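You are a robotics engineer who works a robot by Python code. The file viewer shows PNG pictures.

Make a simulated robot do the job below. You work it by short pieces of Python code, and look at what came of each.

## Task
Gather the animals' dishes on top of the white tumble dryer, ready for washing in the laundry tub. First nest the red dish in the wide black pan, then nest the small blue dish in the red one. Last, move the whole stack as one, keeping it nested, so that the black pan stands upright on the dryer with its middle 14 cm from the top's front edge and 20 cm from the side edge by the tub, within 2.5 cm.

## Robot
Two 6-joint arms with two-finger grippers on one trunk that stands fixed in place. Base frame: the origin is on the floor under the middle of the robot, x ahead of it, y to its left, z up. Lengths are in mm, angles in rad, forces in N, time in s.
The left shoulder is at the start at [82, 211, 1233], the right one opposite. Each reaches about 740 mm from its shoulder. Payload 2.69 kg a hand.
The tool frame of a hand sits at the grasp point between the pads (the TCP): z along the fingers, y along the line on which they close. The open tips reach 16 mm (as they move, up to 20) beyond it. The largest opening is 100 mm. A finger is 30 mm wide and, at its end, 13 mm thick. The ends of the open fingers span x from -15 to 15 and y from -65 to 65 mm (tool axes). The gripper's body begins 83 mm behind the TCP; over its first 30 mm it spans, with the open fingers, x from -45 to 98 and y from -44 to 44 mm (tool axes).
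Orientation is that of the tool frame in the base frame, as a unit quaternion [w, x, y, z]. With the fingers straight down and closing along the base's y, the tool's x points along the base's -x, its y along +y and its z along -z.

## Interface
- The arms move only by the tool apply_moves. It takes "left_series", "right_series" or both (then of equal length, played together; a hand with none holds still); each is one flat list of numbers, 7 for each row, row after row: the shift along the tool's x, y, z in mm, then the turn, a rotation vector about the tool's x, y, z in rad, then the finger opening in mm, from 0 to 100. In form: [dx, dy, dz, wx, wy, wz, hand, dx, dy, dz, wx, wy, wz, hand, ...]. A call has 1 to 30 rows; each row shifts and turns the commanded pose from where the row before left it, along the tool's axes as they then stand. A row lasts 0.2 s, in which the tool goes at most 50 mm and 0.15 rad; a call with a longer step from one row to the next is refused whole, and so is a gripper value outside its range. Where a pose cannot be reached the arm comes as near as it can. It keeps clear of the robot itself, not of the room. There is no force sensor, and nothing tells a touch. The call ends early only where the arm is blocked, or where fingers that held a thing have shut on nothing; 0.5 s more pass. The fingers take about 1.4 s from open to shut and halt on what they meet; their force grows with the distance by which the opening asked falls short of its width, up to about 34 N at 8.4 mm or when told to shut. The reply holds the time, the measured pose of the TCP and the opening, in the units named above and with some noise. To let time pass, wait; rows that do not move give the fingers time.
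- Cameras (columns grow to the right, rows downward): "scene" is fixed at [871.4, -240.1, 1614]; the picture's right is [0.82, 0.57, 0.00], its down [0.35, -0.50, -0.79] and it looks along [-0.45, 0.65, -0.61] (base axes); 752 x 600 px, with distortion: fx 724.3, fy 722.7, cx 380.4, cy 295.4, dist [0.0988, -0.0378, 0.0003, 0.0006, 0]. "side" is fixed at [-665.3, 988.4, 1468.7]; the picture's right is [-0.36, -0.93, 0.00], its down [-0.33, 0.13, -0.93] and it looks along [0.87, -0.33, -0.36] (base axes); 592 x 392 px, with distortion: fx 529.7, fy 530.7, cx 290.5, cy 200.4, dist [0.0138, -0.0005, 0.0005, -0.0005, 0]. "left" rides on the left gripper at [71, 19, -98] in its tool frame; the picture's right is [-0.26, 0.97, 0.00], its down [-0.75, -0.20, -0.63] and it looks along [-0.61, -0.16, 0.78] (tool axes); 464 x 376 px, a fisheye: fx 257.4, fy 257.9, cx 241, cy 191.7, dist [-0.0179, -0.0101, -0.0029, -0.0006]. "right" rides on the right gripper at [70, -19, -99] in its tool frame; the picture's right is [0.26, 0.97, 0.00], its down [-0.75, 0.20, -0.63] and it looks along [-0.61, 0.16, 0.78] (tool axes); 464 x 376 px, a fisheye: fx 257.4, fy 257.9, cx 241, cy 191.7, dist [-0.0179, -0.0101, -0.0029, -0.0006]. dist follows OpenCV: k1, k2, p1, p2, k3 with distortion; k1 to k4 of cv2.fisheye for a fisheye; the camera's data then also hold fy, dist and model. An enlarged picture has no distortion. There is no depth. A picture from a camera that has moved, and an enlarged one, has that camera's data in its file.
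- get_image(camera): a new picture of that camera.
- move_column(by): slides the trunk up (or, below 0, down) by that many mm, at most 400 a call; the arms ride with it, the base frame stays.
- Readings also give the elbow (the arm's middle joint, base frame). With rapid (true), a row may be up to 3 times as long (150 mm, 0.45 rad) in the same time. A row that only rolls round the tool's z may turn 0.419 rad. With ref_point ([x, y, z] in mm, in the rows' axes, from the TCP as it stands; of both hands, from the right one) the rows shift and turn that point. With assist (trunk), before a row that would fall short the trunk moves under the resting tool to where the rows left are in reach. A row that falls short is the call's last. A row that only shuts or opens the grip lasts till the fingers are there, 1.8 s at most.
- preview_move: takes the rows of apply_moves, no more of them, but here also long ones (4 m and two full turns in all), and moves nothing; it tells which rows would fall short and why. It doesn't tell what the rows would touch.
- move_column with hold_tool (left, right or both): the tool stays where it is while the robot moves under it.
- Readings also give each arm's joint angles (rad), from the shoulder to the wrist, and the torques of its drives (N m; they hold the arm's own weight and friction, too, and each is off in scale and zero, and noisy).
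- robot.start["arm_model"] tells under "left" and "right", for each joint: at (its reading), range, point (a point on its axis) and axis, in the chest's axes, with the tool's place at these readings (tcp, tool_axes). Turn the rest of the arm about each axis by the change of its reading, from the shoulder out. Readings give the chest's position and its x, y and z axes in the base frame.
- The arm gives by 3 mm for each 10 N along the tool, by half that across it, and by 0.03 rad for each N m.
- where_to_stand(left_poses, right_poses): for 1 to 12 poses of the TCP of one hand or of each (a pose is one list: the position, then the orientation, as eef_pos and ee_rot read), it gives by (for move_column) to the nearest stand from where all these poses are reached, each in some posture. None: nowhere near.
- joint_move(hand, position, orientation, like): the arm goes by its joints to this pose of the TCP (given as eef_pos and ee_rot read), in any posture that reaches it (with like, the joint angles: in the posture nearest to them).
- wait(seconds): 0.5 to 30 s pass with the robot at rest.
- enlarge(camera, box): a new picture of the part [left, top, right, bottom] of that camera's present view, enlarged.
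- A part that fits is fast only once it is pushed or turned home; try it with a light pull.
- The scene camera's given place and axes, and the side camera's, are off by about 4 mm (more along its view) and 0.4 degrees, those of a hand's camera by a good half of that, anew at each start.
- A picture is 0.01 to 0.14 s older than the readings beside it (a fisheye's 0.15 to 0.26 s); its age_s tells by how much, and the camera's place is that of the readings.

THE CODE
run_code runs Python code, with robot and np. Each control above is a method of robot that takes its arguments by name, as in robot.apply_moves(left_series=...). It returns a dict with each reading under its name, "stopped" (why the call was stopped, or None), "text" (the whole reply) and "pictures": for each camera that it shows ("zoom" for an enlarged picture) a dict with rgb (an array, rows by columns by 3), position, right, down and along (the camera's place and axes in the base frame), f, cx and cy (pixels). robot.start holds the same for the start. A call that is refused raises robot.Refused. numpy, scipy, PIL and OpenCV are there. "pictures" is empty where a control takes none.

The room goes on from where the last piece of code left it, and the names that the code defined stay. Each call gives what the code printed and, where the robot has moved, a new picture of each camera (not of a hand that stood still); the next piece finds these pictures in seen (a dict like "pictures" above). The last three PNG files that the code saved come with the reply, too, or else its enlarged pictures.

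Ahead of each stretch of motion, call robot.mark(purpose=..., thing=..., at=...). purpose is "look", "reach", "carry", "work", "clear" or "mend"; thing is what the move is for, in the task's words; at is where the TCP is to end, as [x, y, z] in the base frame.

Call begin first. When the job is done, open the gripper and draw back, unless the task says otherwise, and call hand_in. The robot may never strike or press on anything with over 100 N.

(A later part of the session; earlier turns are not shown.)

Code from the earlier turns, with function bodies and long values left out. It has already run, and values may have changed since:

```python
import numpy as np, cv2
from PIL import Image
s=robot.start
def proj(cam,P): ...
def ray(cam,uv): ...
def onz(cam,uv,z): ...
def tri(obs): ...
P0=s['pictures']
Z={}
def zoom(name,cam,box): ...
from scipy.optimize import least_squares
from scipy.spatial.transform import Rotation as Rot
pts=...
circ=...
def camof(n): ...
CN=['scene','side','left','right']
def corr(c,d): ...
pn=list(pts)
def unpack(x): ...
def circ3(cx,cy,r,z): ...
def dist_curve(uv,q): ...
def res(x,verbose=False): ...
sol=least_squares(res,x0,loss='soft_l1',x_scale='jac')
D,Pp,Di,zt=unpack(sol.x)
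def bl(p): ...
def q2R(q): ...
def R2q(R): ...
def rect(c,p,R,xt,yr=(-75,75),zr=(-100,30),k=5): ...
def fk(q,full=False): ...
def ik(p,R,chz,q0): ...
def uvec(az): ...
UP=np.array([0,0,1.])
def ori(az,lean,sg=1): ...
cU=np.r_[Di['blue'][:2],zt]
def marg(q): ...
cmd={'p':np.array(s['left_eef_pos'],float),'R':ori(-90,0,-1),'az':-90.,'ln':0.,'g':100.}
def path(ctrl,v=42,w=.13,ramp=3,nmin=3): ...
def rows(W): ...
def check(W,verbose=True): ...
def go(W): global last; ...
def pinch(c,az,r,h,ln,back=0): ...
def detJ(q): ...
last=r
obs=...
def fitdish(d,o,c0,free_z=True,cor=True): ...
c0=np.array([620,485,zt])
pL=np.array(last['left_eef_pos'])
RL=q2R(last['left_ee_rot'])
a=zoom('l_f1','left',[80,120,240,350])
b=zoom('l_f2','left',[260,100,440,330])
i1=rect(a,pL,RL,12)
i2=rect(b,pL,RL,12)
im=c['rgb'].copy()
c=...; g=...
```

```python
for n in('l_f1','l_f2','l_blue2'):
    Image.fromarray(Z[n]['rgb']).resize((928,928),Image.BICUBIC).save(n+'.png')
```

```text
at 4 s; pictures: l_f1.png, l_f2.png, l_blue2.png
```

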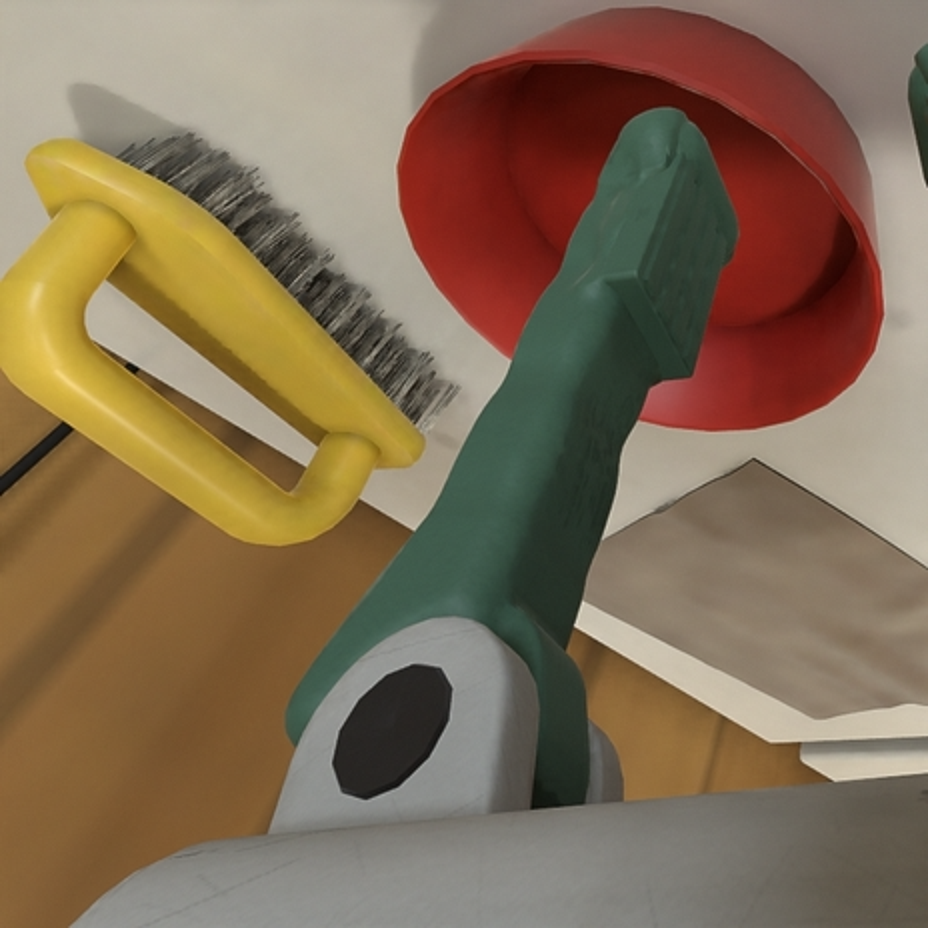

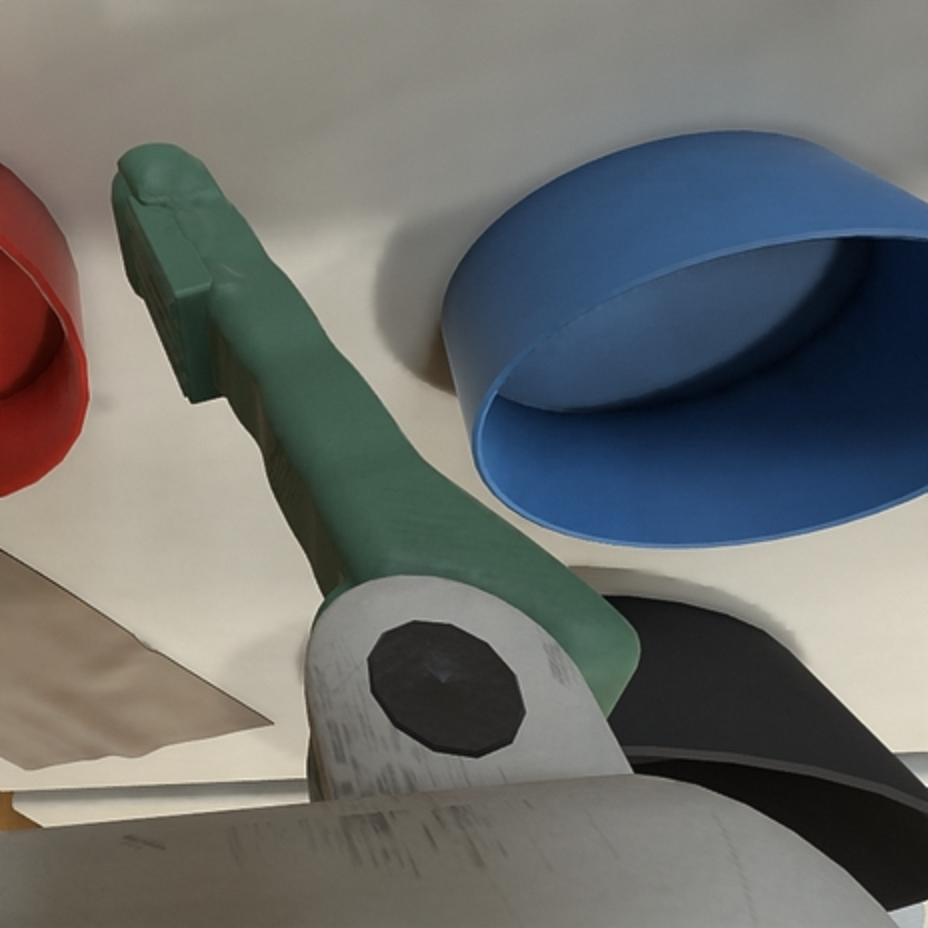

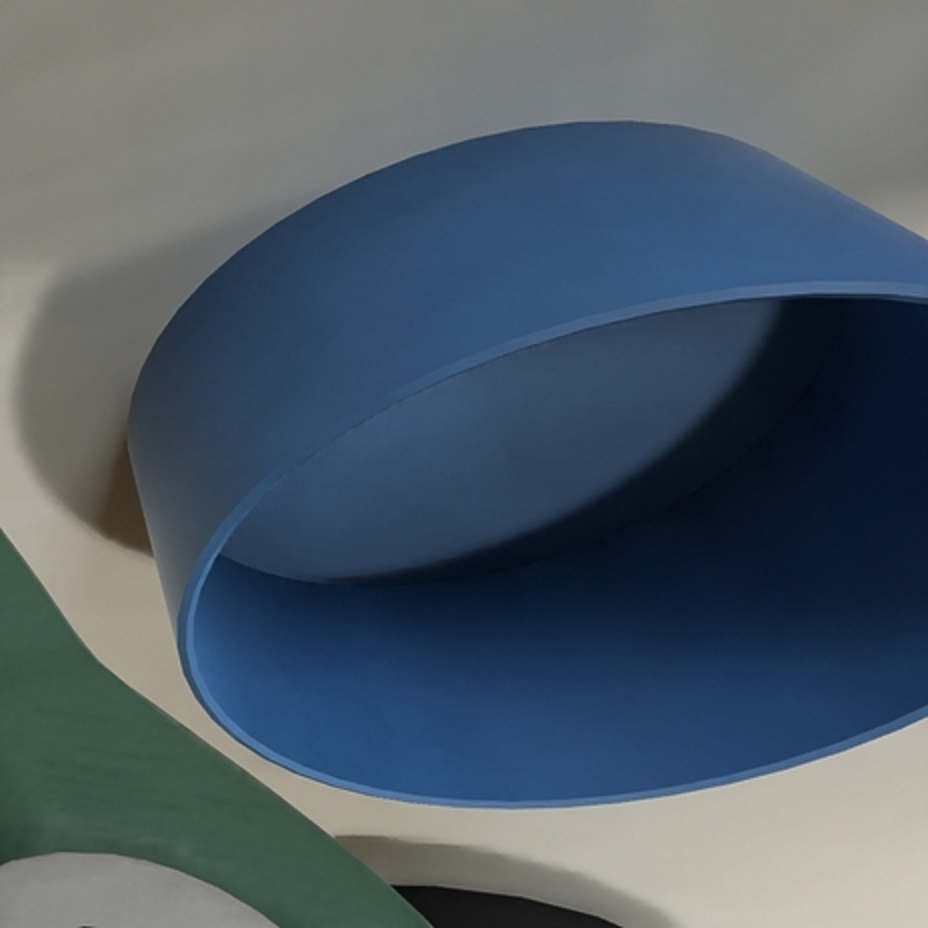

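```python
def camR(c): return np.c_[c['right'],c['down'],c['along']]
def orth(M):
    U,_,V=np.linalg.svd(M);return U@V
def mountR(sg):
    a=np.radians(15)*sg;e=np.radians(39)
    rad=np.array([np.cos(a),np.sin(a),0]);al=-rad*np.sin(e)+UP*np.cos(e);rt=np.array([-np.sin(a),np.cos(a),0])
    return np.c_[rt,np.cross(al,rt),al]
MT={'left':(np.array([70.6,18.9,-98.]),mountR(1)),'right':(np.array([70.3,-18.8,-98.6]),mountR(-1))}
def toolpose(c,h='left'):
    R=orth(camR(c))@MT[h][1].T;return c['position']-R@MT[h][0],R
L1=g['pictures']['left']
TP={'l0':toolpose(P0['left']),'r0':toolpose(P0['right'],'right'),'l1':toolpose(L1)}
print({k:v[0] for k,v in TP.items()},Rot.from_matrix(TP['l1'][1]@cmd['R'].T).as_rotvec(),Rot.from_matrix(TP['l0'][1]@ori(-90,0,-1).T).as_rotvec())
pose_of={n:'l0' for n in('l_black','l_top','l_corner')};pose_of.update({n:'r0' for n in('r_red','r_top','r_corner','r_raw')});pose_of.update({n:'l1' for n in('l_red2','l_f1','l_f2','l_blue2','l_cloth2')})
Z['r_raw']=P0['right']
pts2={k:list(v) for k,v in pts.items()}
pts2['B']+=[('l_cloth2',(168.5,116.5)),('l_red2',(262,383))];pts2['A']+=[('l_cloth2',(402,265))];pts2['D']+=[('l_cloth2',(213,300))]
circ2={k:dict(v) for k,v in circ.items()}
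circ2[('blue','rim')]['l_blue2']=(np.array([(178,640),(195,568),(250,495),(400,390),(550,328),(700,291),(830,281),(920,285),(200,705),(280,764),(400,799),(530,809),(680,795),(820,760),(920,719)])-.5)/2
circ2[('blue','base')]['l_blue2']=(np.array([(132,400),(165,330),(250,243),(360,178),(480,137),(600,121),(690,127)])-.5)/2
for w in('rim','base'):circ2[('red2',w)]={n:obs[n][w] for n in obs}
# gripper features: (feature, sx, sy, pose, picture, uv, sigma)
gf=[('cap',-1,-1,'l0','sc_lg',(274,241),1.2),('cap',1,-1,'l1','sc_g',(512,213),1.5),('cap',-1,1,'l1','sd_g',(259.5,197),1.2),
('cap',1,-1,'l1','l_f1',(197.5,364),2.5),('cap',1,1,'l1','l_f2',(222,342),2.5),('cap',1,-1,'r0','r_raw',(119,310),1.5),('cap',1,1,'r0','r_raw',(363,332),1.5),
('pad',1,-1,'l1','sc_g',(498,395),2),('pad',1,1,'l1','sc_g',(301,391),2),('pad',-1,1,'l1','sc_g',(317,332),2),('pad',-1,-1,'l1','sc_g',(511,336),2),
('pad',1,-1,'l1','l_f1',(318,138),2),('pad',-1,-1,'l1','l_f1',(346,188),2),('pad',1,1,'l1','l_f2',(88,146.5),2),('pad',-1,1,'l1','l_f2',(95.5,201.5),2),
('pad',-1,-1,'l1','sd_g',(162,240),2),('pad',1,-1,'l1','sd_g',(192,233),2)]
def hc(c,T,eps,dl):
    p,R=T;Re=Rot.from_rotvec(eps[3:]).as_matrix();Rd=R@Rot.from_rotvec(dl[3:]).as_matrix()@R.T
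    c=dict(c);c['position']=p+eps[:3]+Re@(c['position']+R@dl[:3]-p)
    for k in('right','down','along'):c[k]=Re@Rd@c[k]
    return c
n0=len(sol.x);PN=list(TP)
y0=np.r_[sol.x,616,490,[13,33,-75],[10,21,-21],np.zeros(18)]
def res2(y,verbose=False):
    D,Pp,Di,zt=unpack(y[:n0]);Di['red2']=np.r_[y[n0:n0+2],Di['red'][2:]];F={'cap':y[n0+2:n0+5],'pad':y[n0+5:n0+8]};E={k:y[n0+8+6*i:n0+14+6*i] for i,k in enumerate(PN)}
    r=[];cache={}
    def C(n):
        if n not in cache:
            c=camof(n);cache[n]=corr(Z[n],D[c]) if c in('scene','side') else hc(Z[n],TP[pose_of[n]],E[pose_of[n]],D[c])
        return cache[n]
    for c in CN:
        k=1 if c in('scene','side') else .55
        r+=list(D[c][:3]/(4*k))+list(D[c][3:]/(np.radians(.35)*k))
    for e in E.values(): r+=list(e[:3]/.7)+list(e[3:]/.002)
    for p in pn:
        for n,uv in pts2[p]:
            e=(proj(C(n),Pp[p])[0]-uv);r+=list(e/1.0)
            if verbose and abs(e).max()>1:print(p,n,e.round(1))
    r.append((Pp['st'][2]-zt)/.5)
    for p in 'ABCD': r.append((Pp[p][2]-zt-1)/1.)
    for (d,w),o in circ2.items():
        cx,cy,r1,r0,zr=Di[d]
        Cc=circ3(cx,cy,r1,zr) if w=='rim' else circ3(cx,cy,r0,zt)
        for n,uv in o.items():
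            e=dist_curve(uv,proj(C(n),Cc));r+=list(e/2.)
            if verbose:print(d,w,n,e.mean().round(1),e.std().round(1))
    for f,sx,sy,po,n,uv,sg in gf:
        p,R=TP[po];P=p+E[po][:3]+Rot.from_rotvec(E[po][3:]).apply(R@(F[f]*[sx,sy,1]))
        e=proj(C(n),P)[0]-uv;r+=list(e/sg)
        if verbose:print(f,sx,sy,n,e.round(1))
    if verbose:print(F,E,Di,zt)
    return np.array(r)
sol2=least_squares(res2,y0,x_scale='jac',max_nfev=20)
res2(sol2.x,True)
D2=unpack(sol2.x[:n0])[0]
for c in CN:print(c,D2[c][:3],np.degrees(D2[c][3:]))
cov=np.linalg.inv(sol2.jac.T@sol2.jac);print(np.sqrt(np.diag(cov))[n0-16:n0+8])
```

```text
{'l0': array([ 189.138,  260.192, 1232.601]), 'r0': array([ 548.697,   14.26 , 1100.81 ]), 'l1': array([566.468, 418.727, 930.192])} [ 0.001 -0.002 -0.001] [-0.001 -0.001  0.001]
B r_top [0.2 1.3]
D l_cloth2 [-1. -1.]
d2 l_corner [-0.  -1.1]
st sc_corner [0.  1.2]
st r_corner [2.5 0.3]
black rim sc_black 0.1 0.7
black rim sd_black 0.1 0.7
black rim l_black -0.2 1.3
black base sc_black 0.1 0.8
black base sd_black -0.2 0.4
black base l_black 0.2 0.2
blue rim sc_blue -0.3 0.8
blue rim sd_blue 0.3 0.6
blue rim l_blue2 0.2 0.9
blue base sc_blue 0.1 0.7
blue base sd_blue 0.2 0.7
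blue base l_blue2 -0.2 0.6
red rim sc_red 0.6 1.2
red rim sd_red 0.1 0.7
red rim r_red -1.1 1.7
red base sc_red -0.4 0.4
red base sd_red 0.4 0.5
red base r_red -0.1 0.4
red2 rim sc_red2 -0.1 1.1
red2 rim sd_red2 -0.3 1.0
red2 rim l_red2 -0.6 1.3
red2 base sc_red2 -0.0 0.7
red2 base sd_red2 0.1 0.7
red2 base l_red2 0.8 0.5
cap -1 -1 sc_lg [-0.   0.4]
cap 1 -1 sc_g [-0.2 -3. ]
cap -1 1 sd_g [-0.4 -1.4]
cap 1 -1 l_f1 [-2.  -2.9]
cap 1 1 l_f2 [ 0.3 -3. ]
cap 1 -1 r_raw [0.1 0.7]
cap 1 1 r_raw [-0.3 -0.8]
pad 1 -1 sc_g [ 0.2 -1.5]
pad 1 1 sc_g [-0.8 -1.2]
pad -1 1 sc_g [-0.8 -1. ]
pad -1 -1 sc_g [ 0.3 -2.3]
pad 1 -1 l_f1 [ 1.1 -2.3]
pad -1 -1 l_f1 [-0.4 -2.1]
pad 1 1 l_f2 [-1.1  0.2]
pad -1 1 l_f2 [-0.3 -1.9]
pad -1 -1 sd_g [-1.5  2.6]
pad 1 -1 sd_g [-0.4 -0.2]
{'cap': array([ 12.101,  32.182, -75.602]), 'pad': array([ 10.043,  22.311, -21.7  ])} {'l0': array([-0.269,  0.284, -0.384, -0.   ,  0.004,  0.   ]), 'r0': array([ 0.004, -0.18 , -0.156,  0.   , -0.   , -0.001]), 'l1': array([ 0.276, -0.095,  0.518,  0.003,  0.002,  0.   ])} {'black': array([319.747, 642.505,  89.885,  75.077, 910.009]), 'red': array([636.862, 443.431,  66.063,  58.085, 890.109]), 'blue': array([417.651, 444.603,  47.741,  44.913, 895.065]), 'red2': array([617.595, 489.808,  66.063,  58.085, 890.109])} 850.227044340449
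scene [ 1.486  0.779 -0.554] [-0.507 -0.149  0.333]
side [-1.86  -1.087  1.262] [-0.155 -0.32  -0.018]
left [-3.57  -2.912 -1.218] [-0.049  0.108 -0.025]
right [-1.361 -0.021  2.019] [-0.01  -0.005  0.109]
[0.758 0.867 0.194 0.324 1.591 0.702 0.701 0.129 0.238 1.612 0.619 0.651 0.139 0.258 1.588 1.642 0.703 0.73  0.401 0.233 1.39  0.236 0.183 1.442]
at 4 s; pictures: none, as the robot has not moved
```

```python
D,Pp,Di,zt=unpack(sol2.x[:n0])
def handcor(c): return hc(c,toolpose(c) if c.get('model') else (None,None),np.zeros(6),D['left']) if c.get('model') else hc(c,(cmd['p'],cmd['R']),np.zeros(6),D['left'])
ZC={n:corr(Z[n],D[camof(n)]) for n in Z if camof(n) in('scene','side')}
print('side edge',bl(onz(ZC['sd_corner'],[(0,89),(160,115),(315,139)],zt-1))[:,1],bl(onz(ZC['sc_corner'],[(320,358),(520,327),(740,293)],zt-2))[:,1])
print('front edge',bl(onz(ZC['sc_corner2'],[(275,188),(362,590)],zt-7))[:,0],bl(onz(ZC['sc_corner'],[(279,365)],zt-7))[:,0])
cB=np.r_[Di['black'][:2],zt];cR=np.r_[sol2.x[n0:n0+2],zt];cU=np.r_[Di['blue'][:2],zt]
azR=25
W=path([(pinch(cR,azR,62,26,13,back=48),azR,13,34),(pinch(cR,azR,62,26,13,back=36),azR,13,34),(pinch(cR,azR,62,26,13),azR,13,34)],v=18,ramp=2)
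check(W)
robot.mark(purpose='reach',thing='red dish',at=[float(a) for a in W[-1,:3]])
r=go(W)
```

```text
side edge [-277.394 -277.688 -279.461] [-279.727 -279.795 -279.898]
front edge [548.36 548.45] [548.495]
[564. 423. 931.  21.  12.  34.] [ 0.79  0.76  0.79 -2.55  1.51 -1.5 ] e0 m0.31 dq0.01 [ 286.  380. 1119.]
[559. 436. 931.  22.  12.  34.] [ 0.78  0.79  0.79 -2.53  1.5  -1.49] e0 m0.33 dq0.02 [ 281.  387. 1119.]
[553. 451. 930.  24.  13.  34.] [ 0.76  0.81  0.78 -2.51  1.48 -1.48] e0 m0.35 dq0.03 [ 275.  393. 1121.]
[552. 459. 919.  25.  13.  34.] [ 0.76  0.81  0.72 -2.51  1.44 -1.5 ] e0 m0.35 dq0.06 [ 275.  393. 1120.]
[556. 461. 903.  25.  13.  34.] [ 0.78  0.79  0.63 -2.53  1.37 -1.53] e0 m0.33 dq0.09 [ 281.  387. 1120.]
[559. 462. 890.  25.  13.  34.] [ 0.8   0.77  0.54 -2.54  1.3  -1.57] e0 m0.32 dq0.09 [ 287.  382. 1122.]
[560. 463. 885.  25.  13.  34.] [ 0.82  0.76  0.49 -2.55  1.27 -1.58] e0 m0.32 dq0.04 [ 290.  379. 1124.]
every row is in reach
time_s: 6.4
left_eef_pos: [559.6, 463.5, 885.5]
left_ee_rot: [-0.095, 0.838, -0.534, 0.064]
left_finger_gap: 33.7
left_joint angles: [0.812, 0.766, 0.0, 0.501, -2.539, 1.276, -1.585]
left_joint torques: [13.45, 7.95, 0.31, 3.38, 0.75, -0.26, -0.07]
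left_elbow: [286.9, 381.8, 1124.7]
right_eef_pos: [549.6, 15.3, 1102.3]
right_ee_rot: [-0.002, 0.0, 1.0, 0.0]
right_finger_gap: 99.9
right_joint angles: [1.51, 0.005, 0.0, 0.6, -2.843, 2.007, -2.707]
right_joint torques: [14.53, 3.7, -0.04, 3.13, 0.8, -0.02, -0.03]
right_elbow: [362.2, -125.8, 1232.8]
left joints allow a turn about the tool's z of: [1.396, -4.538]
trunk travel left (down, up): [-787.0, 153.0]
chest position: [-0.2, -0.4, 1230.8]
chest axes: [[1.0, 0.0, -0.0001], [0.0, 1.0, -0.0002], [0.0001, 0.0002, 1.0]]
stopped None pos err [0.031 0.75  0.504] rot err [-0.004 -0.005 -0.001]
at 6 s; pictures: scene, left, side
```

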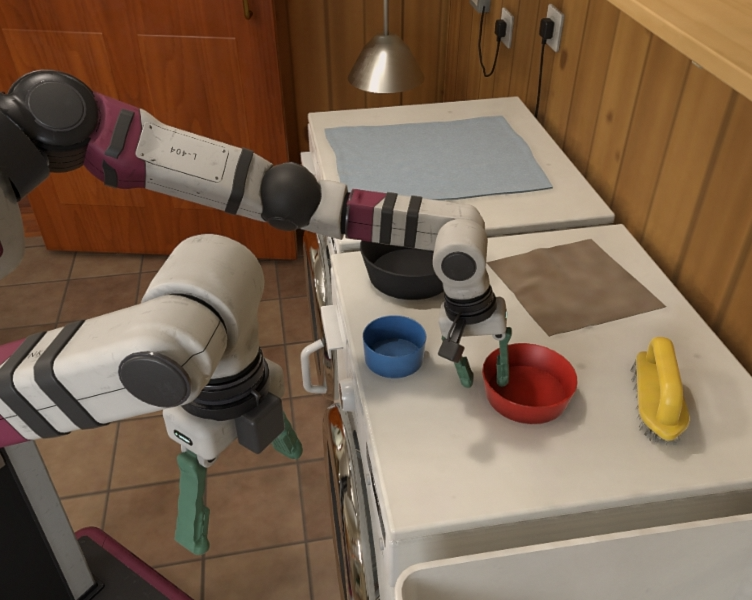

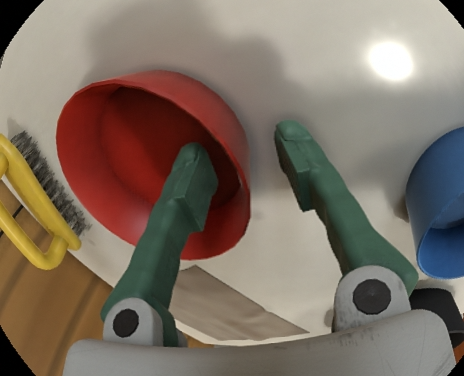

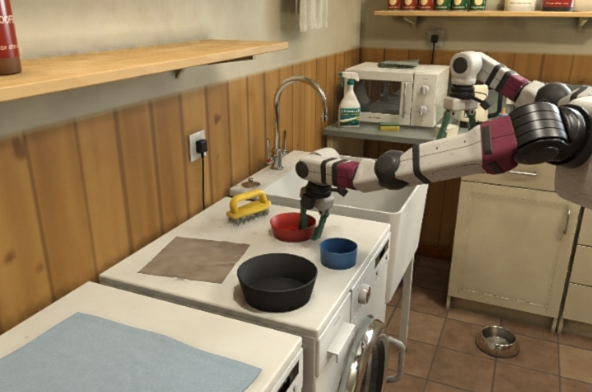

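```python
def grip(g): return go(np.array([np.r_[cmd['p'],cmd['az'],cmd['ln'],g]]))
r=grip(0)
zoom('sc_a','scene',[440,320,590,440]);zoom('sd_a','side',[250,186,350,252]);zoom('l_a','left',[40,50,320,290])
```

```text
time_s: 7.5
left_eef_pos: [559.9, 463.6, 885.1]
left_ee_rot: [-0.094, 0.838, -0.533, 0.064]
left_finger_gap: 3.1
left_joint angles: [0.813, 0.764, 0.0, 0.494, -2.539, 1.272, -1.587]
left_joint torques: [12.66, 8.51, 0.31, 3.82, 0.86, -0.18, -0.03]
left_elbow: [288.4, 381.7, 1122.5]
right_eef_pos: [549.7, 15.5, 1102.2]
right_ee_rot: [-0.002, 0.0, 1.0, 0.0]
right_finger_gap: 99.9
right_joint angles: [1.51, 0.005, 0.0, 0.6, -2.843, 2.007, -2.707]
right_joint torques: [13.96, 4.0, -0.29, 3.21, 0.8, -0.03, -0.05]
right_elbow: [362.2, -125.8, 1232.8]
left joints allow a turn about the tool's z of: [1.396, -4.538]
trunk travel left (down, up): [-787.0, 153.0]
chest position: [-0.1, -0.3, 1230.8]
chest axes: [[1.0, 0.0, -0.0002], [0.0, 1.0, -0.0003], [0.0002, 0.0003, 1.0]]
stopped None pos err [0.331 0.85  0.104] rot err [-0.006 -0.004  0.001]
at 8 s; pictures: scene, left, side, 049_zoom.png, 050_zoom.png, 051_zoom.png
```

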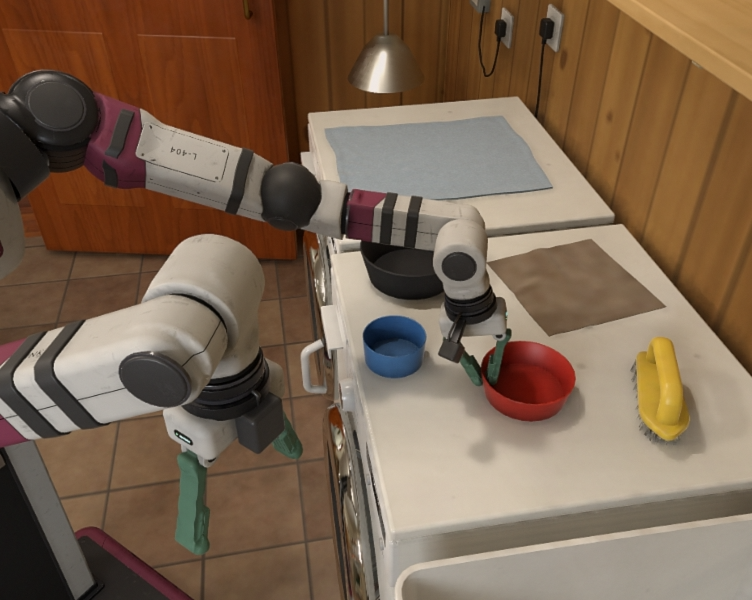

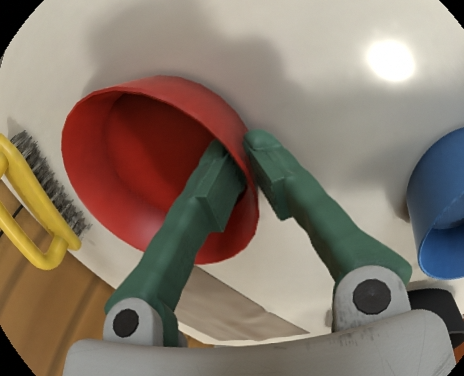

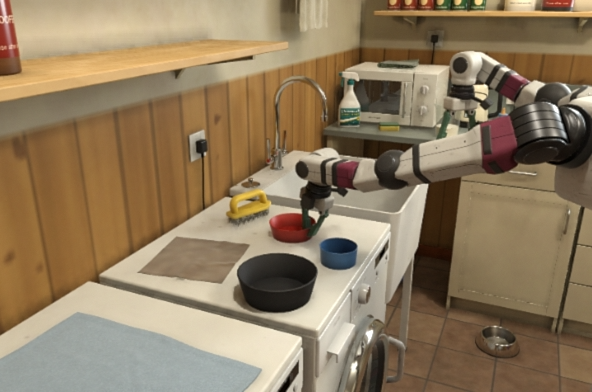

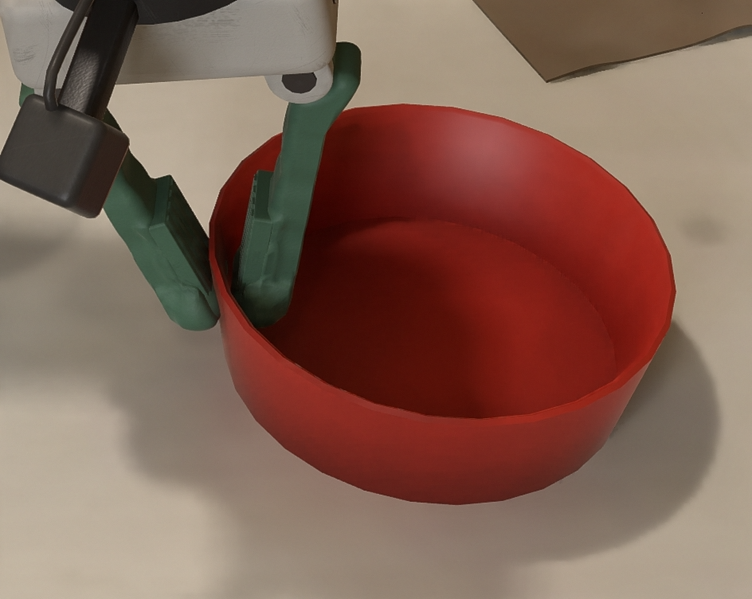

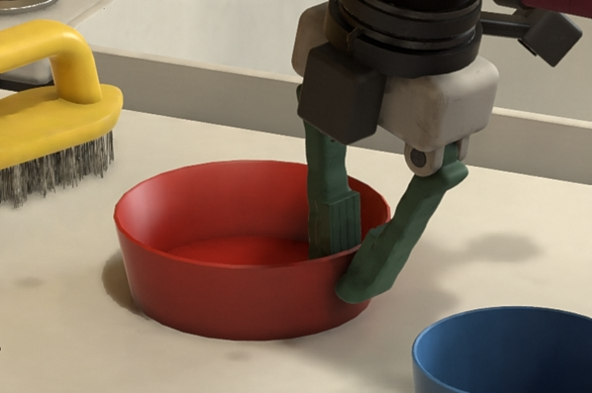

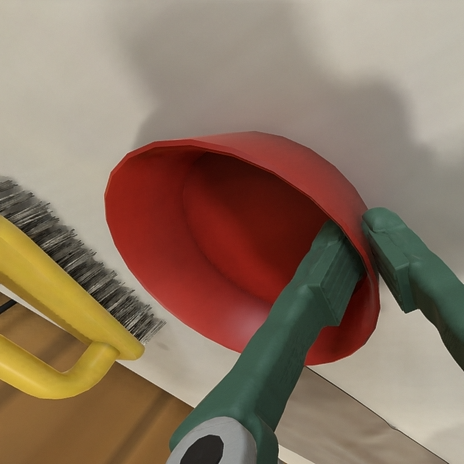

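```python
azP=65
p_above=pinch(cB,azP,62,26+100,13)
W=path([(cmd['p']+UP*105-uvec(25)*5,25,13,0),(p_above+UP*12+np.array([90,-40,0]),55,13,0),(p_above,azP,13,0)],v=36,ramp=4)
check(W)
robot.mark(purpose='carry',thing='red dish',at=[float(a) for a in pinch(cB,azP,55,32,8)])
r=go(W)
```

```text
[559. 463. 890.  25.  13.   0.] [ 0.81  0.77  0.53 -2.54  1.3  -1.57] e0 m0.32 dq0.03 [ 288.  381. 1124.]
[558. 463. 904.  25.  13.   0.] [ 0.8   0.79  0.6  -2.53  1.36 -1.54] e0 m0.33 dq0.08 [ 284.  386. 1124.]
[553. 464. 927.  26.  13.   0.] [ 0.78  0.82  0.71 -2.51  1.45 -1.5 ] e0 m0.35 dq0.11 [ 277.  395. 1126.]
[541. 469. 956.  28.  13.   0.] [ 0.74  0.88  0.85 -2.47  1.55 -1.42] e0 m0.39 dq0.14 [ 265.  408. 1130.]
[518. 479. 980.  32.  13.   0.] [ 0.68  0.96  1.   -2.4   1.64 -1.31] e0 m0.37 dq0.15 [ 245.  427. 1134.]
[488. 493. 991.  37.  13.   0.] [ 0.58  1.06  1.12 -2.3   1.68 -1.18] e0 m0.33 dq0.13 [ 219.  447. 1139.]
[456. 509. 994.  42.  13.   0.] [ 0.47  1.15  1.21 -2.2   1.66 -1.05] e0 m0.34 dq0.13 [ 189.  464. 1146.]
[424. 524. 994.  47.  13.   0.] [ 0.34  1.25  1.28 -2.09  1.62 -0.94] e0 m0.39 dq0.13 [ 158.  479. 1158.]
[392. 539. 994.  52.  13.   0.] [ 0.19  1.36  1.34 -1.96  1.53 -0.84] e0 m0.47 dq0.15 [ 127.  491. 1178.]
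[360. 554. 992.  57.  13.   0.] [ 0.01  1.49  1.37 -1.82  1.41 -0.76] e0 m0.60 dq0.18 [  99.  499. 1205.]
[331. 567. 989.  60.  13.   0.] [-0.2   1.62  1.4  -1.66  1.24 -0.71] e0 m0.77 dq0.21 [  78.  500. 1239.]
[310. 577. 987.  63.  13.   0.] [-0.43  1.75  1.4  -1.48  1.05 -0.7 ] e0 m0.72 dq0.23 [  73.  497. 1275.]
[298. 582. 986.  64.  13.   0.] [-0.66  1.89  1.4  -1.27  0.86 -0.74] e2 m0.49 dq0.23 [  83.  489. 1306.]
[293. 584. 985.  65.  13.   0.] [-0.67  1.89  1.39 -1.27  0.86 -0.75] e4 m0.48 dq0.01 [  83.  490. 1306.]
left hand would fall short: row 13, 14 (row 13: the arm can't take that pose from this posture; short by 5.0 mm and 0.0 rad; the last pose is in reach with the trunk moved by 50.0 mm; with assist the robot looks for a place from which the rows are in reach)
time_s: 11.0
left_eef_pos: [302.3, 580.7, 985.4]
left_ee_rot: [-0.11, 0.968, -0.226, 0.025]
left_finger_gap: 3.1
left_joint angles: [-0.632, 1.876, 0.0, 1.4, -1.292, 0.881, -0.744]
left_joint torques: [4.7, 8.92, 0.31, -2.3, 0.49, -0.13, -0.02]
left_elbow: [83.9, 490.9, 1303.3]
left hand out of reach, approached as far as the arm can: row 13 (row 13: the arm can't take that pose from this posture; short by 6.0 mm and 0.0 rad)
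right_eef_pos: [549.7, 15.1, 1102.4]
right_ee_rot: [-0.002, 0.0, 1.0, 0.0]
right_finger_gap: 99.9
right_joint angles: [1.511, 0.007, 0.0, 0.6, -2.843, 2.009, -2.707]
right_joint torques: [13.84, 4.2, -0.21, 3.25, 0.84, -0.01, -0.02]
right_elbow: [367.0, -123.1, 1231.6]
left joints allow a turn about the tool's z of: [2.269, -3.665]
trunk travel left (down, up): [-787.0, 153.0]
chest position: [0.4, 0.0, 1227.8]
chest axes: [[1.0, -0.0002, -0.0002], [0.0002, 1.0, -0.0002], [0.0002, 0.0002, 1.0]]
stopped None pos err [ 9.611 -3.779  0.404] rot err [-0.     0.002 -0.022]
at 11 s; pictures: scene, left, side
```

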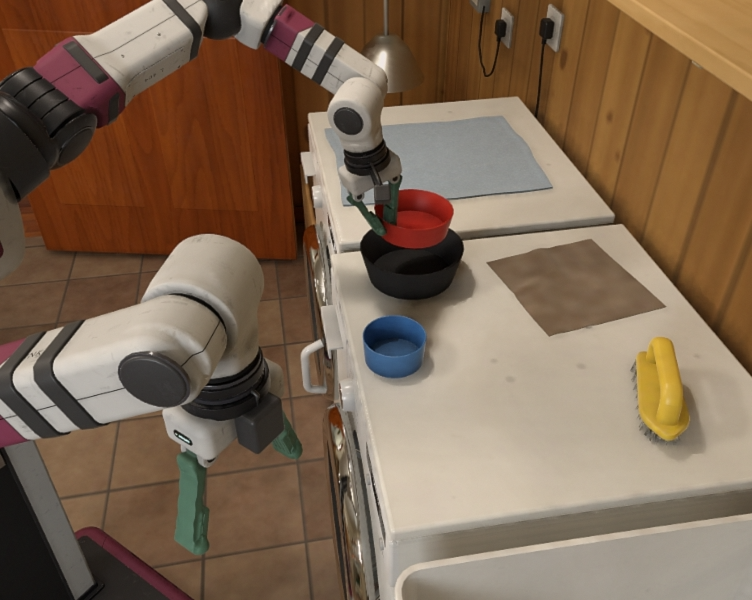

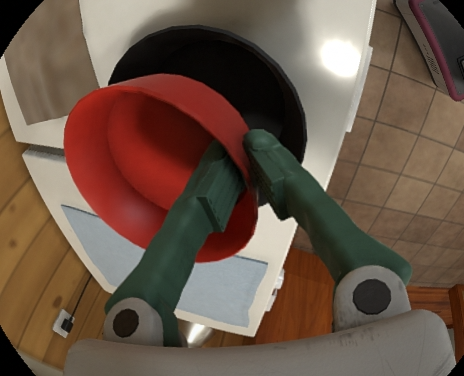

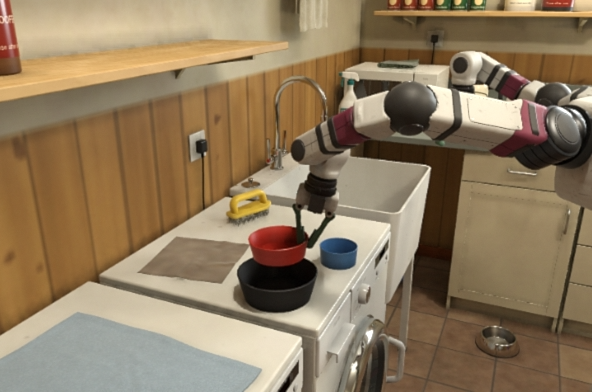

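```python
zoom('sc_b','scene',[335,180,485,305]);zoom('sd_b','side',[215,215,355,315]);zoom('l_b','left',[50,15,320,275])
print(toolpose(seen['left']))
```

```text
(array([302.461, 580.051, 985.701]), array([[ 0.898, -0.43 ,  0.097],
       [-0.441, -0.875,  0.201],
       [-0.002, -0.223, -0.975]]))
at 11 s; pictures: 056_zoom.png, 057_zoom.png, 058_zoom.png
```

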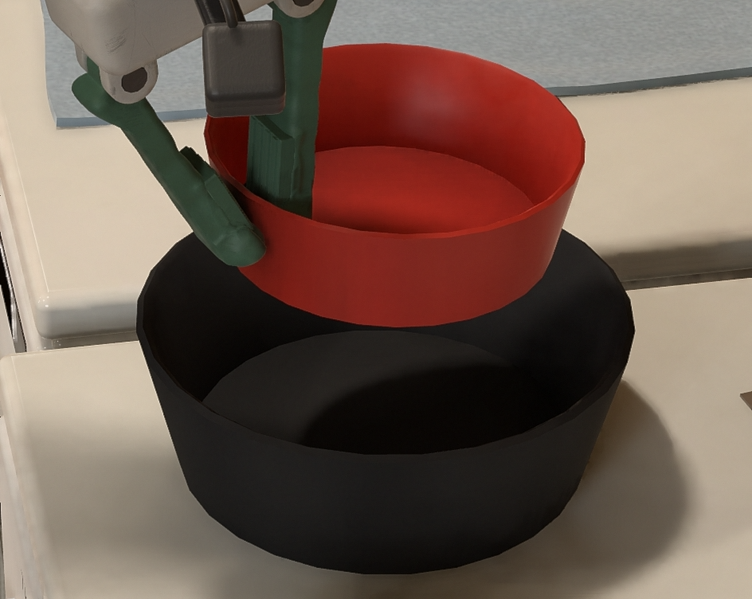

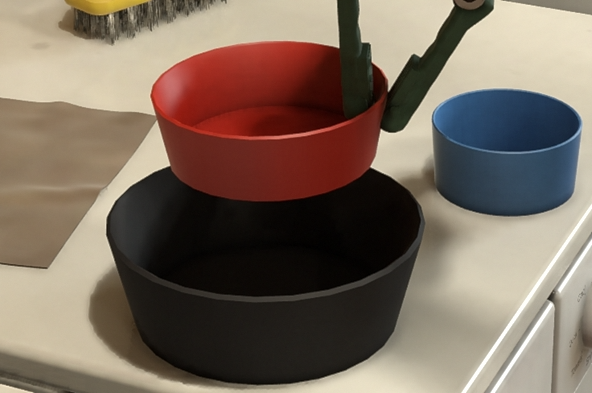

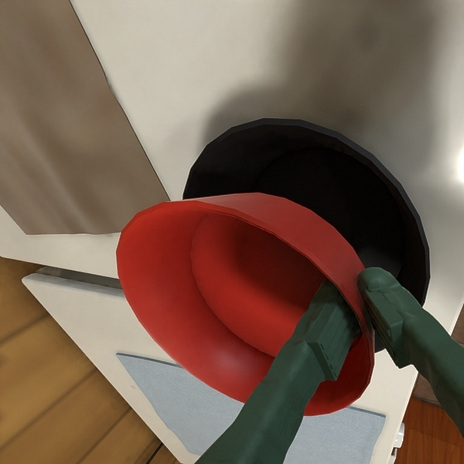

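```python
def CC(n,T=None):
    c=camof(n)
    return corr(Z[n],D[c]) if c in('scene','side') else hc(Z[n],T or toolpose(seen['left']),np.zeros(6),D['left'])
def dishpts(d,x,w):
    r1,r0,h=Di[d][2],Di[d][3],Di[d][4]-zt
    P=circ3(0,0,r1,h) if w=='rim' else circ3(0,0,r0,0)
    return Rot.from_rotvec([x[3],x[4],0]).apply(P)+x[:3]
def fit5(d,o,c0,free=(0,1,2,3,4)):
    x0=np.r_[c0,0,0][:5].astype(float);free=list(free);cams={n:CC(n) for n in o}
    def f(y):
        x=x0.copy();x[free]=y
        return np.concatenate([dist_curve(uv,proj(cams[n],dishpts(d,x,w))) for n,oo in o.items() for w,uv in oo.items()])
    r=least_squares(f,x0[free],x_scale='jac');x=x0.copy();x[free]=r.x;return x,round(float(np.std(r.fun)),2)
oR={'sc_b':{'rim':[(204,136),(335,47),(380,43),(425,46),(470,55),(510,70),(545,89),(570,112),(584,138),(584,165),(570,190),(540,212),(497,228),(447,237),(392,238),(337,232),(287,218)],'base':[(270,295),(305,312),(345,323),(388,327),(432,325),(472,316),(506,303),(532,285)]},
'sd_b':{'rim':[(151,95),(163,73),(200,53),(250,43),(295,41),(330,46),(387,82),(340,127),(290,139),(240,140),(190,131),(160,114)],'base':[(180,182),(210,195),(262,201),(310,197),(350,183)]},
'l_b':{'rim':[(117,252),(122,231),(138,214),(162,203),(195,199),(120,277),(145,325),(190,372),(235,399),(315,416),(345,408),(366,388),(374,360)],'base':[(260,192),(285,198),(310,209),(333,226),(352,246)]}}
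xR,e=fit5('red',oR,[330,640,950]);print(xR,np.degrees(xR[3:]),e)
print(fit5('red',{k:oR[k] for k in('sc_b','sd_b')},xR),fit5('red',{'l_b':oR['l_b']},xR))
oB={'sc_b':{'rim':[(137,298),(151,269),(180,240),(630,298),(635,329),(613,268),(585,242),(137,330)],'base':[(189,487),(210,514),(242,538),(280,557),(325,569),(372,574),(420,574),(465,567),(503,555),(558,514)]},
'sd_b':{'rim':[(107,218),(116,199),(138,180),(420,208),(424,226),(107,238)],'base':[(145,343),(180,368),(225,380),(270,384),(315,380),(360,366),(390,340)]},
'l_b':{'rim':[(190,169),(209,143),(234,126),(264,118),(299,119),(335,131),(370,152),(399,181),(420,217),(429,253),(429,285)]}}
for k in oB:print(k,fit5('black',{k:oB[k]},cB,(0,1)))
T=toolpose(seen['left'])
nR=Rot.from_rotvec([xR[3],xR[4],0]).apply(UP)
hR=(T[1].T@(xR[:3]-T[0]),T[1].T@nR);print('in hand',hR,'level at lean',np.degrees(np.arctan2(-hR[1][1],-hR[1][2])))
Image.fromarray(rect(corr(Z['sc_a'],D['scene']),np.array([560,463.3,885.1]),ori(25,13,-1),10,yr=(-60,60),zr=(-60,30),k=7)).save('a.png')
zoom('sd_c','side',[280,200,340,260]);Image.fromarray(rect(CC('sd_c'),T[0],T[1],-10,yr=(-60,60),zr=(-60,30),k=7)).save('b.png')
```

```text
[323.674 636.596 948.847  -0.029   0.02 ] [-1.647  1.156] 0.96
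(array([323.809, 636.453, 948.773,  -0.031,   0.019]), 0.87) (array([323.306, 636.413, 949.764,  -0.026,   0.027]), 0.58)
sc_b (array([319.979, 642.505, 850.227,   0.   ,   0.   ]), 1.0)
sd_b (array([319.698, 642.369, 850.227,   0.   ,   0.   ]), 1.14)
l_b (array([319.626, 642.344, 850.227,   0.   ,   0.   ]), 0.49)
in hand (array([ -5.824, -50.362,  49.348]), array([ 0.004, -0.257, -0.966])) level at lean 14.885362750911282
at 11 s; pictures: a.png, b.png
```

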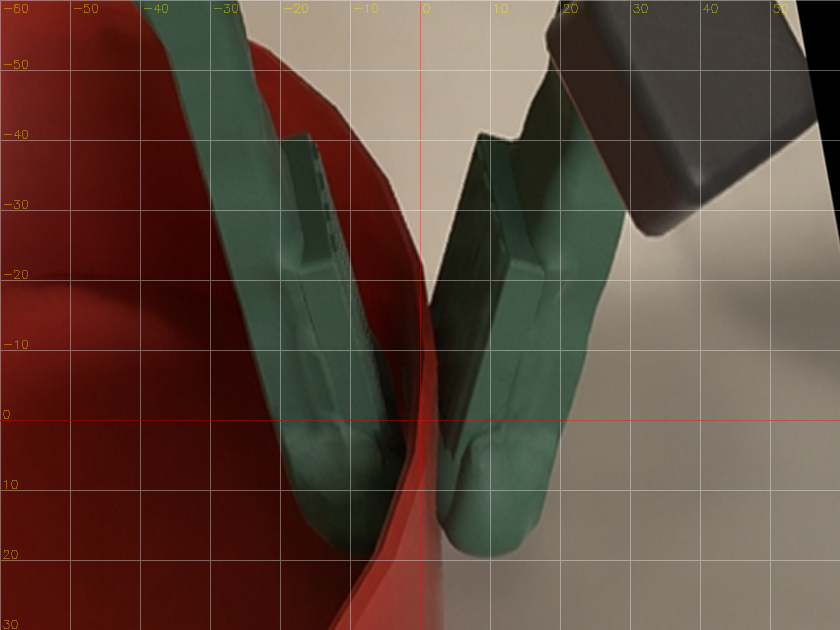

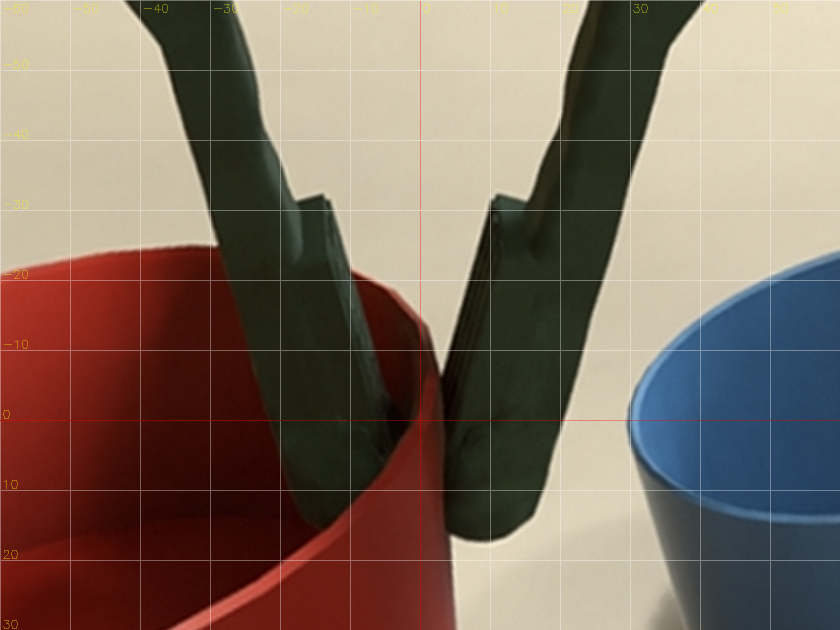

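```python
print(robot.preview_move(left_series=[0,0,0,0,0,0,0])['text'])
Rm=q2R(last['left_ee_rot']);azm=np.degrees(np.arctan2(-Rm[1,1],-Rm[0,1]));print(azm,W[-2],W[-3])
cmd.update(p=np.array([302.3,580.3,985.7]),az=float(azm),ln=13.,R=ori(azm,13,-1),g=0.)
PZ=12.5
def tcp_from_pinch(pp,az,ln): return pp-ori(az,ln,-1)[:,2]*PZ
tR=cB+uvec(70)*7.5+UP*6
Rl=ori(azP,14.9,-1);ppR=tR-Rl@hR[0]+Rl[:,2]*PZ;print(ppR-cB)
W=path([(tcp_from_pinch(ppR+UP*62-uvec(70)*2,azP,12.5),azP,12.5,0),(tcp_from_pinch(ppR+UP*20,azP,12),azP,12,0)],v=20,ramp=2)
check(W)
```

```text
every row is in reach
63.70818761399135 [297.502 582.337 985.627  64.461  13.      0.   ] [310.337 576.6   987.205  62.987  13.      0.   ]
[-16.729 -48.11   28.66 ]
[302. 582. 981.  64.  13.   0.] [-0.53  1.8   1.4  -1.4   0.96 -0.72] e0 m0.62 dq0.10 [  74.  495. 1284.]
[302. 585. 967.  64.  13.   0.] [-0.4   1.67  1.37 -1.54  1.07 -0.71] e0 m0.75 dq0.15 [  66.  500. 1252.]
[302. 588. 949.  65.  12.   0.] [-0.32  1.58  1.34 -1.65  1.13 -0.72] e0 m0.83 dq0.10 [  63.  501. 1224.]
[302. 591. 931.  65.  12.   0.] [-0.27  1.5   1.31 -1.73  1.16 -0.74] e0 m0.85 dq0.08 [  63.  500. 1202.]
[302. 592. 917.  65.  12.   0.] [-0.24  1.44  1.28 -1.78  1.17 -0.76] e0 m0.84 dq0.06 [  64.  498. 1186.]
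[302. 592. 911.  65.  12.   0.] [-0.23  1.42  1.27 -1.8   1.17 -0.76] e0 m0.84 dq0.02 [  64.  497. 1180.]
every row is in reach
at 11 s; pictures: scene, side
```

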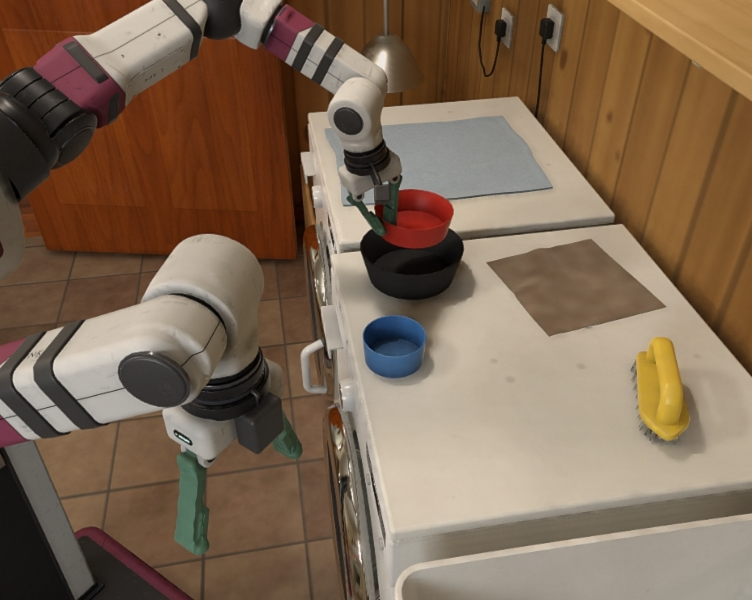

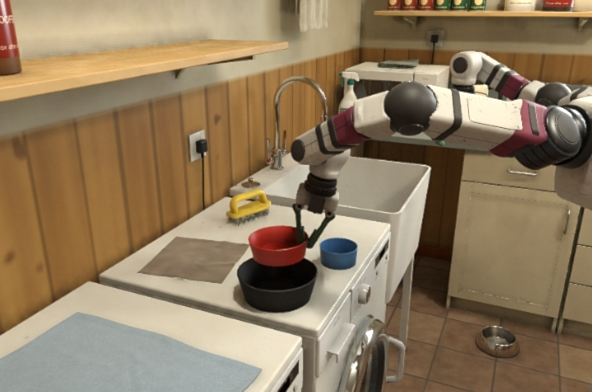

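```python
robot.mark(purpose='carry',thing='red dish',at=[float(a) for a in tcp_from_pinch(ppR,azP,4)])
r=go(W)
print(toolpose(robot.get_image(camera='left')['pictures']['left'])[0]-cmd['p'])
zoom('sc_b','scene',[335,180,485,305]);zoom('sd_b','side',[228,235,348,315])
```

```text
time_s: 12.7
left_eef_pos: [301.4, 592.2, 910.9]
left_ee_rot: [-0.104, 0.971, -0.212, 0.024]
left_finger_gap: 3.1
left_joint angles: [-0.232, 1.414, 0.0, 1.272, -1.805, 1.164, -0.754]
left_joint torques: [3.44, 12.81, 0.33, 0.15, 0.71, -0.18, -0.02]
left_elbow: [64.3, 497.7, 1182.8]
right_eef_pos: [549.7, 15.3, 1102.2]
right_ee_rot: [-0.002, 0.0, 1.0, 0.0]
right_finger_gap: 99.9
right_joint angles: [1.51, 0.005, 0.0, 0.6, -2.843, 2.007, -2.707]
right_joint torques: [14.58, 3.63, -0.07, 3.18, 0.79, -0.02, -0.03]
right_elbow: [366.3, -123.0, 1229.8]
left joints allow a turn about the tool's z of: [2.269, -3.665]
trunk travel left (down, up): [-787.0, 153.0]
chest position: [-0.3, -0.6, 1228.3]
chest axes: [[1.0, -0.0001, -0.0002], [0.0001, 1.0, -0.0002], [0.0002, 0.0002, 1.0]]
stopped None pos err [-0.52   0.16  -0.213] rot err [ 0.003 -0.004  0.006]
[ 0.616 -0.647 -0.506]
at 13 s; pictures: scene, left, side, 065_zoom.png, 066_zoom.png
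```

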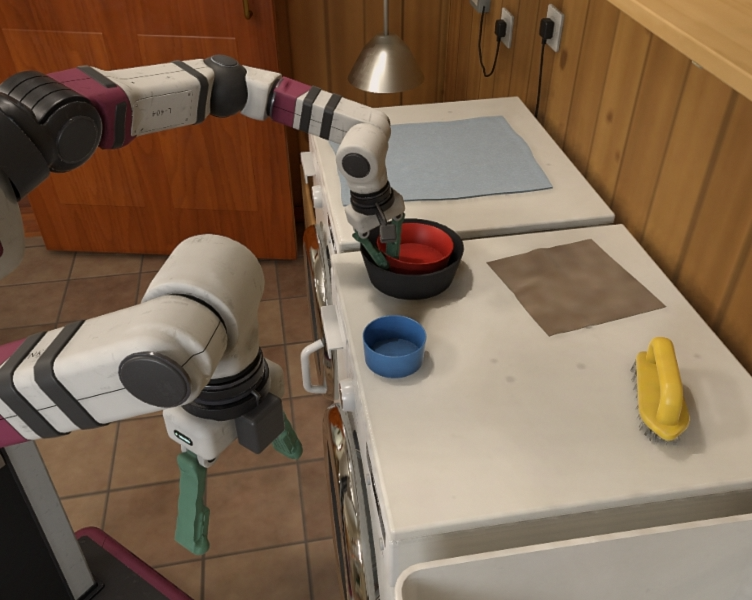

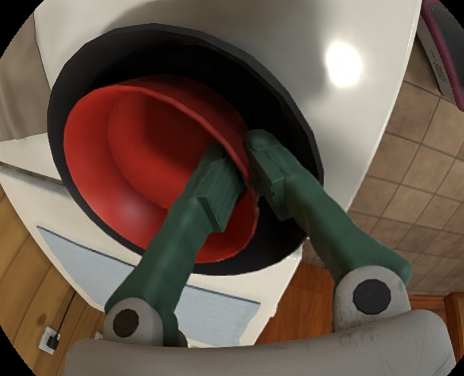

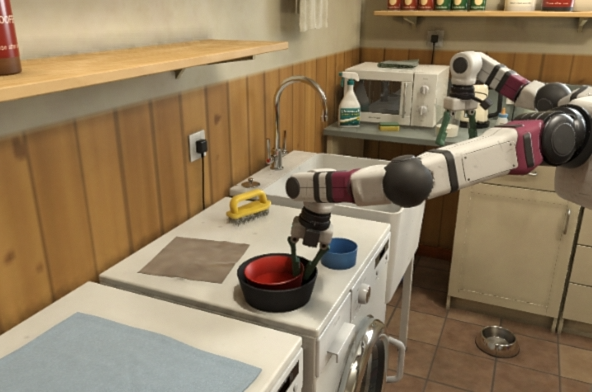

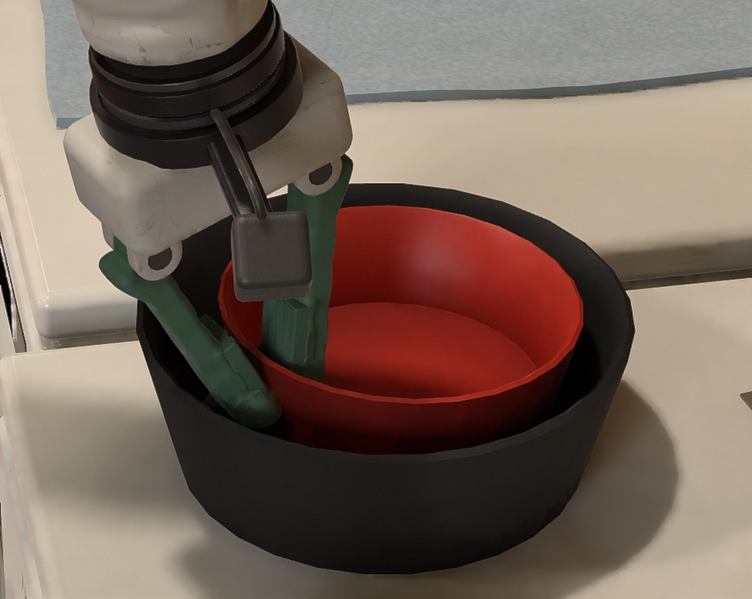

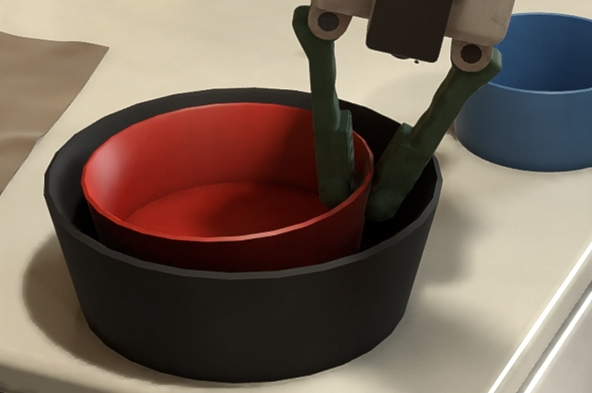

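```python
def pw(pp,az,ln,g): return np.r_[tcp_from_pinch(pp,az,ln),az,ln,g]
W=np.array([pw(ppR+UP*h,azP,ln,0) for h,ln in((16,11.8),(10,11),(5,9),(2,6.5),(0.4,5))])
r=go(W)
zoom('sc_b','scene',[335,180,485,305]);zoom('sd_b','side',[228,235,348,315]);zoom('l_b','left',[30,15,340,300])
```

```text
time_s: 13.9
left_eef_pos: [302.4, 593.6, 892.7]
left_ee_rot: [-0.044, 0.976, -0.214, 0.01]
left_finger_gap: 3.1
left_joint angles: [-0.096, 1.307, 0.0, 1.08, -1.815, 1.295, -0.93]
left_joint torques: [3.55, 11.38, 0.33, 1.05, 0.76, -0.18, -0.01]
left_elbow: [79.0, 493.0, 1152.5]
right_eef_pos: [549.2, 15.4, 1102.4]
right_ee_rot: [-0.002, 0.0, 1.0, 0.0]
right_finger_gap: 99.9
right_joint angles: [1.508, 0.005, 0.0, 0.602, -2.843, 2.007, -2.707]
right_joint torques: [14.34, 4.03, -0.19, 3.14, 0.81, -0.03, -0.02]
right_elbow: [364.8, -122.4, 1232.6]
left joints allow a turn about the tool's z of: [2.094, -3.84]
trunk travel left (down, up): [-787.0, 153.0]
chest position: [-0.8, -0.7, 1228.4]
chest axes: [[1.0, 0.0003, 0.0002], [-0.0003, 1.0, -0.0001], [-0.0002, 0.0001, 1.0]]
stopped None pos err [-0.158  0.192  0.961] rot err [ 0.002 -0.002  0.005]
at 14 s; pictures: scene, left, side, 069_zoom.png, 070_zoom.png, 071_zoom.png
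```

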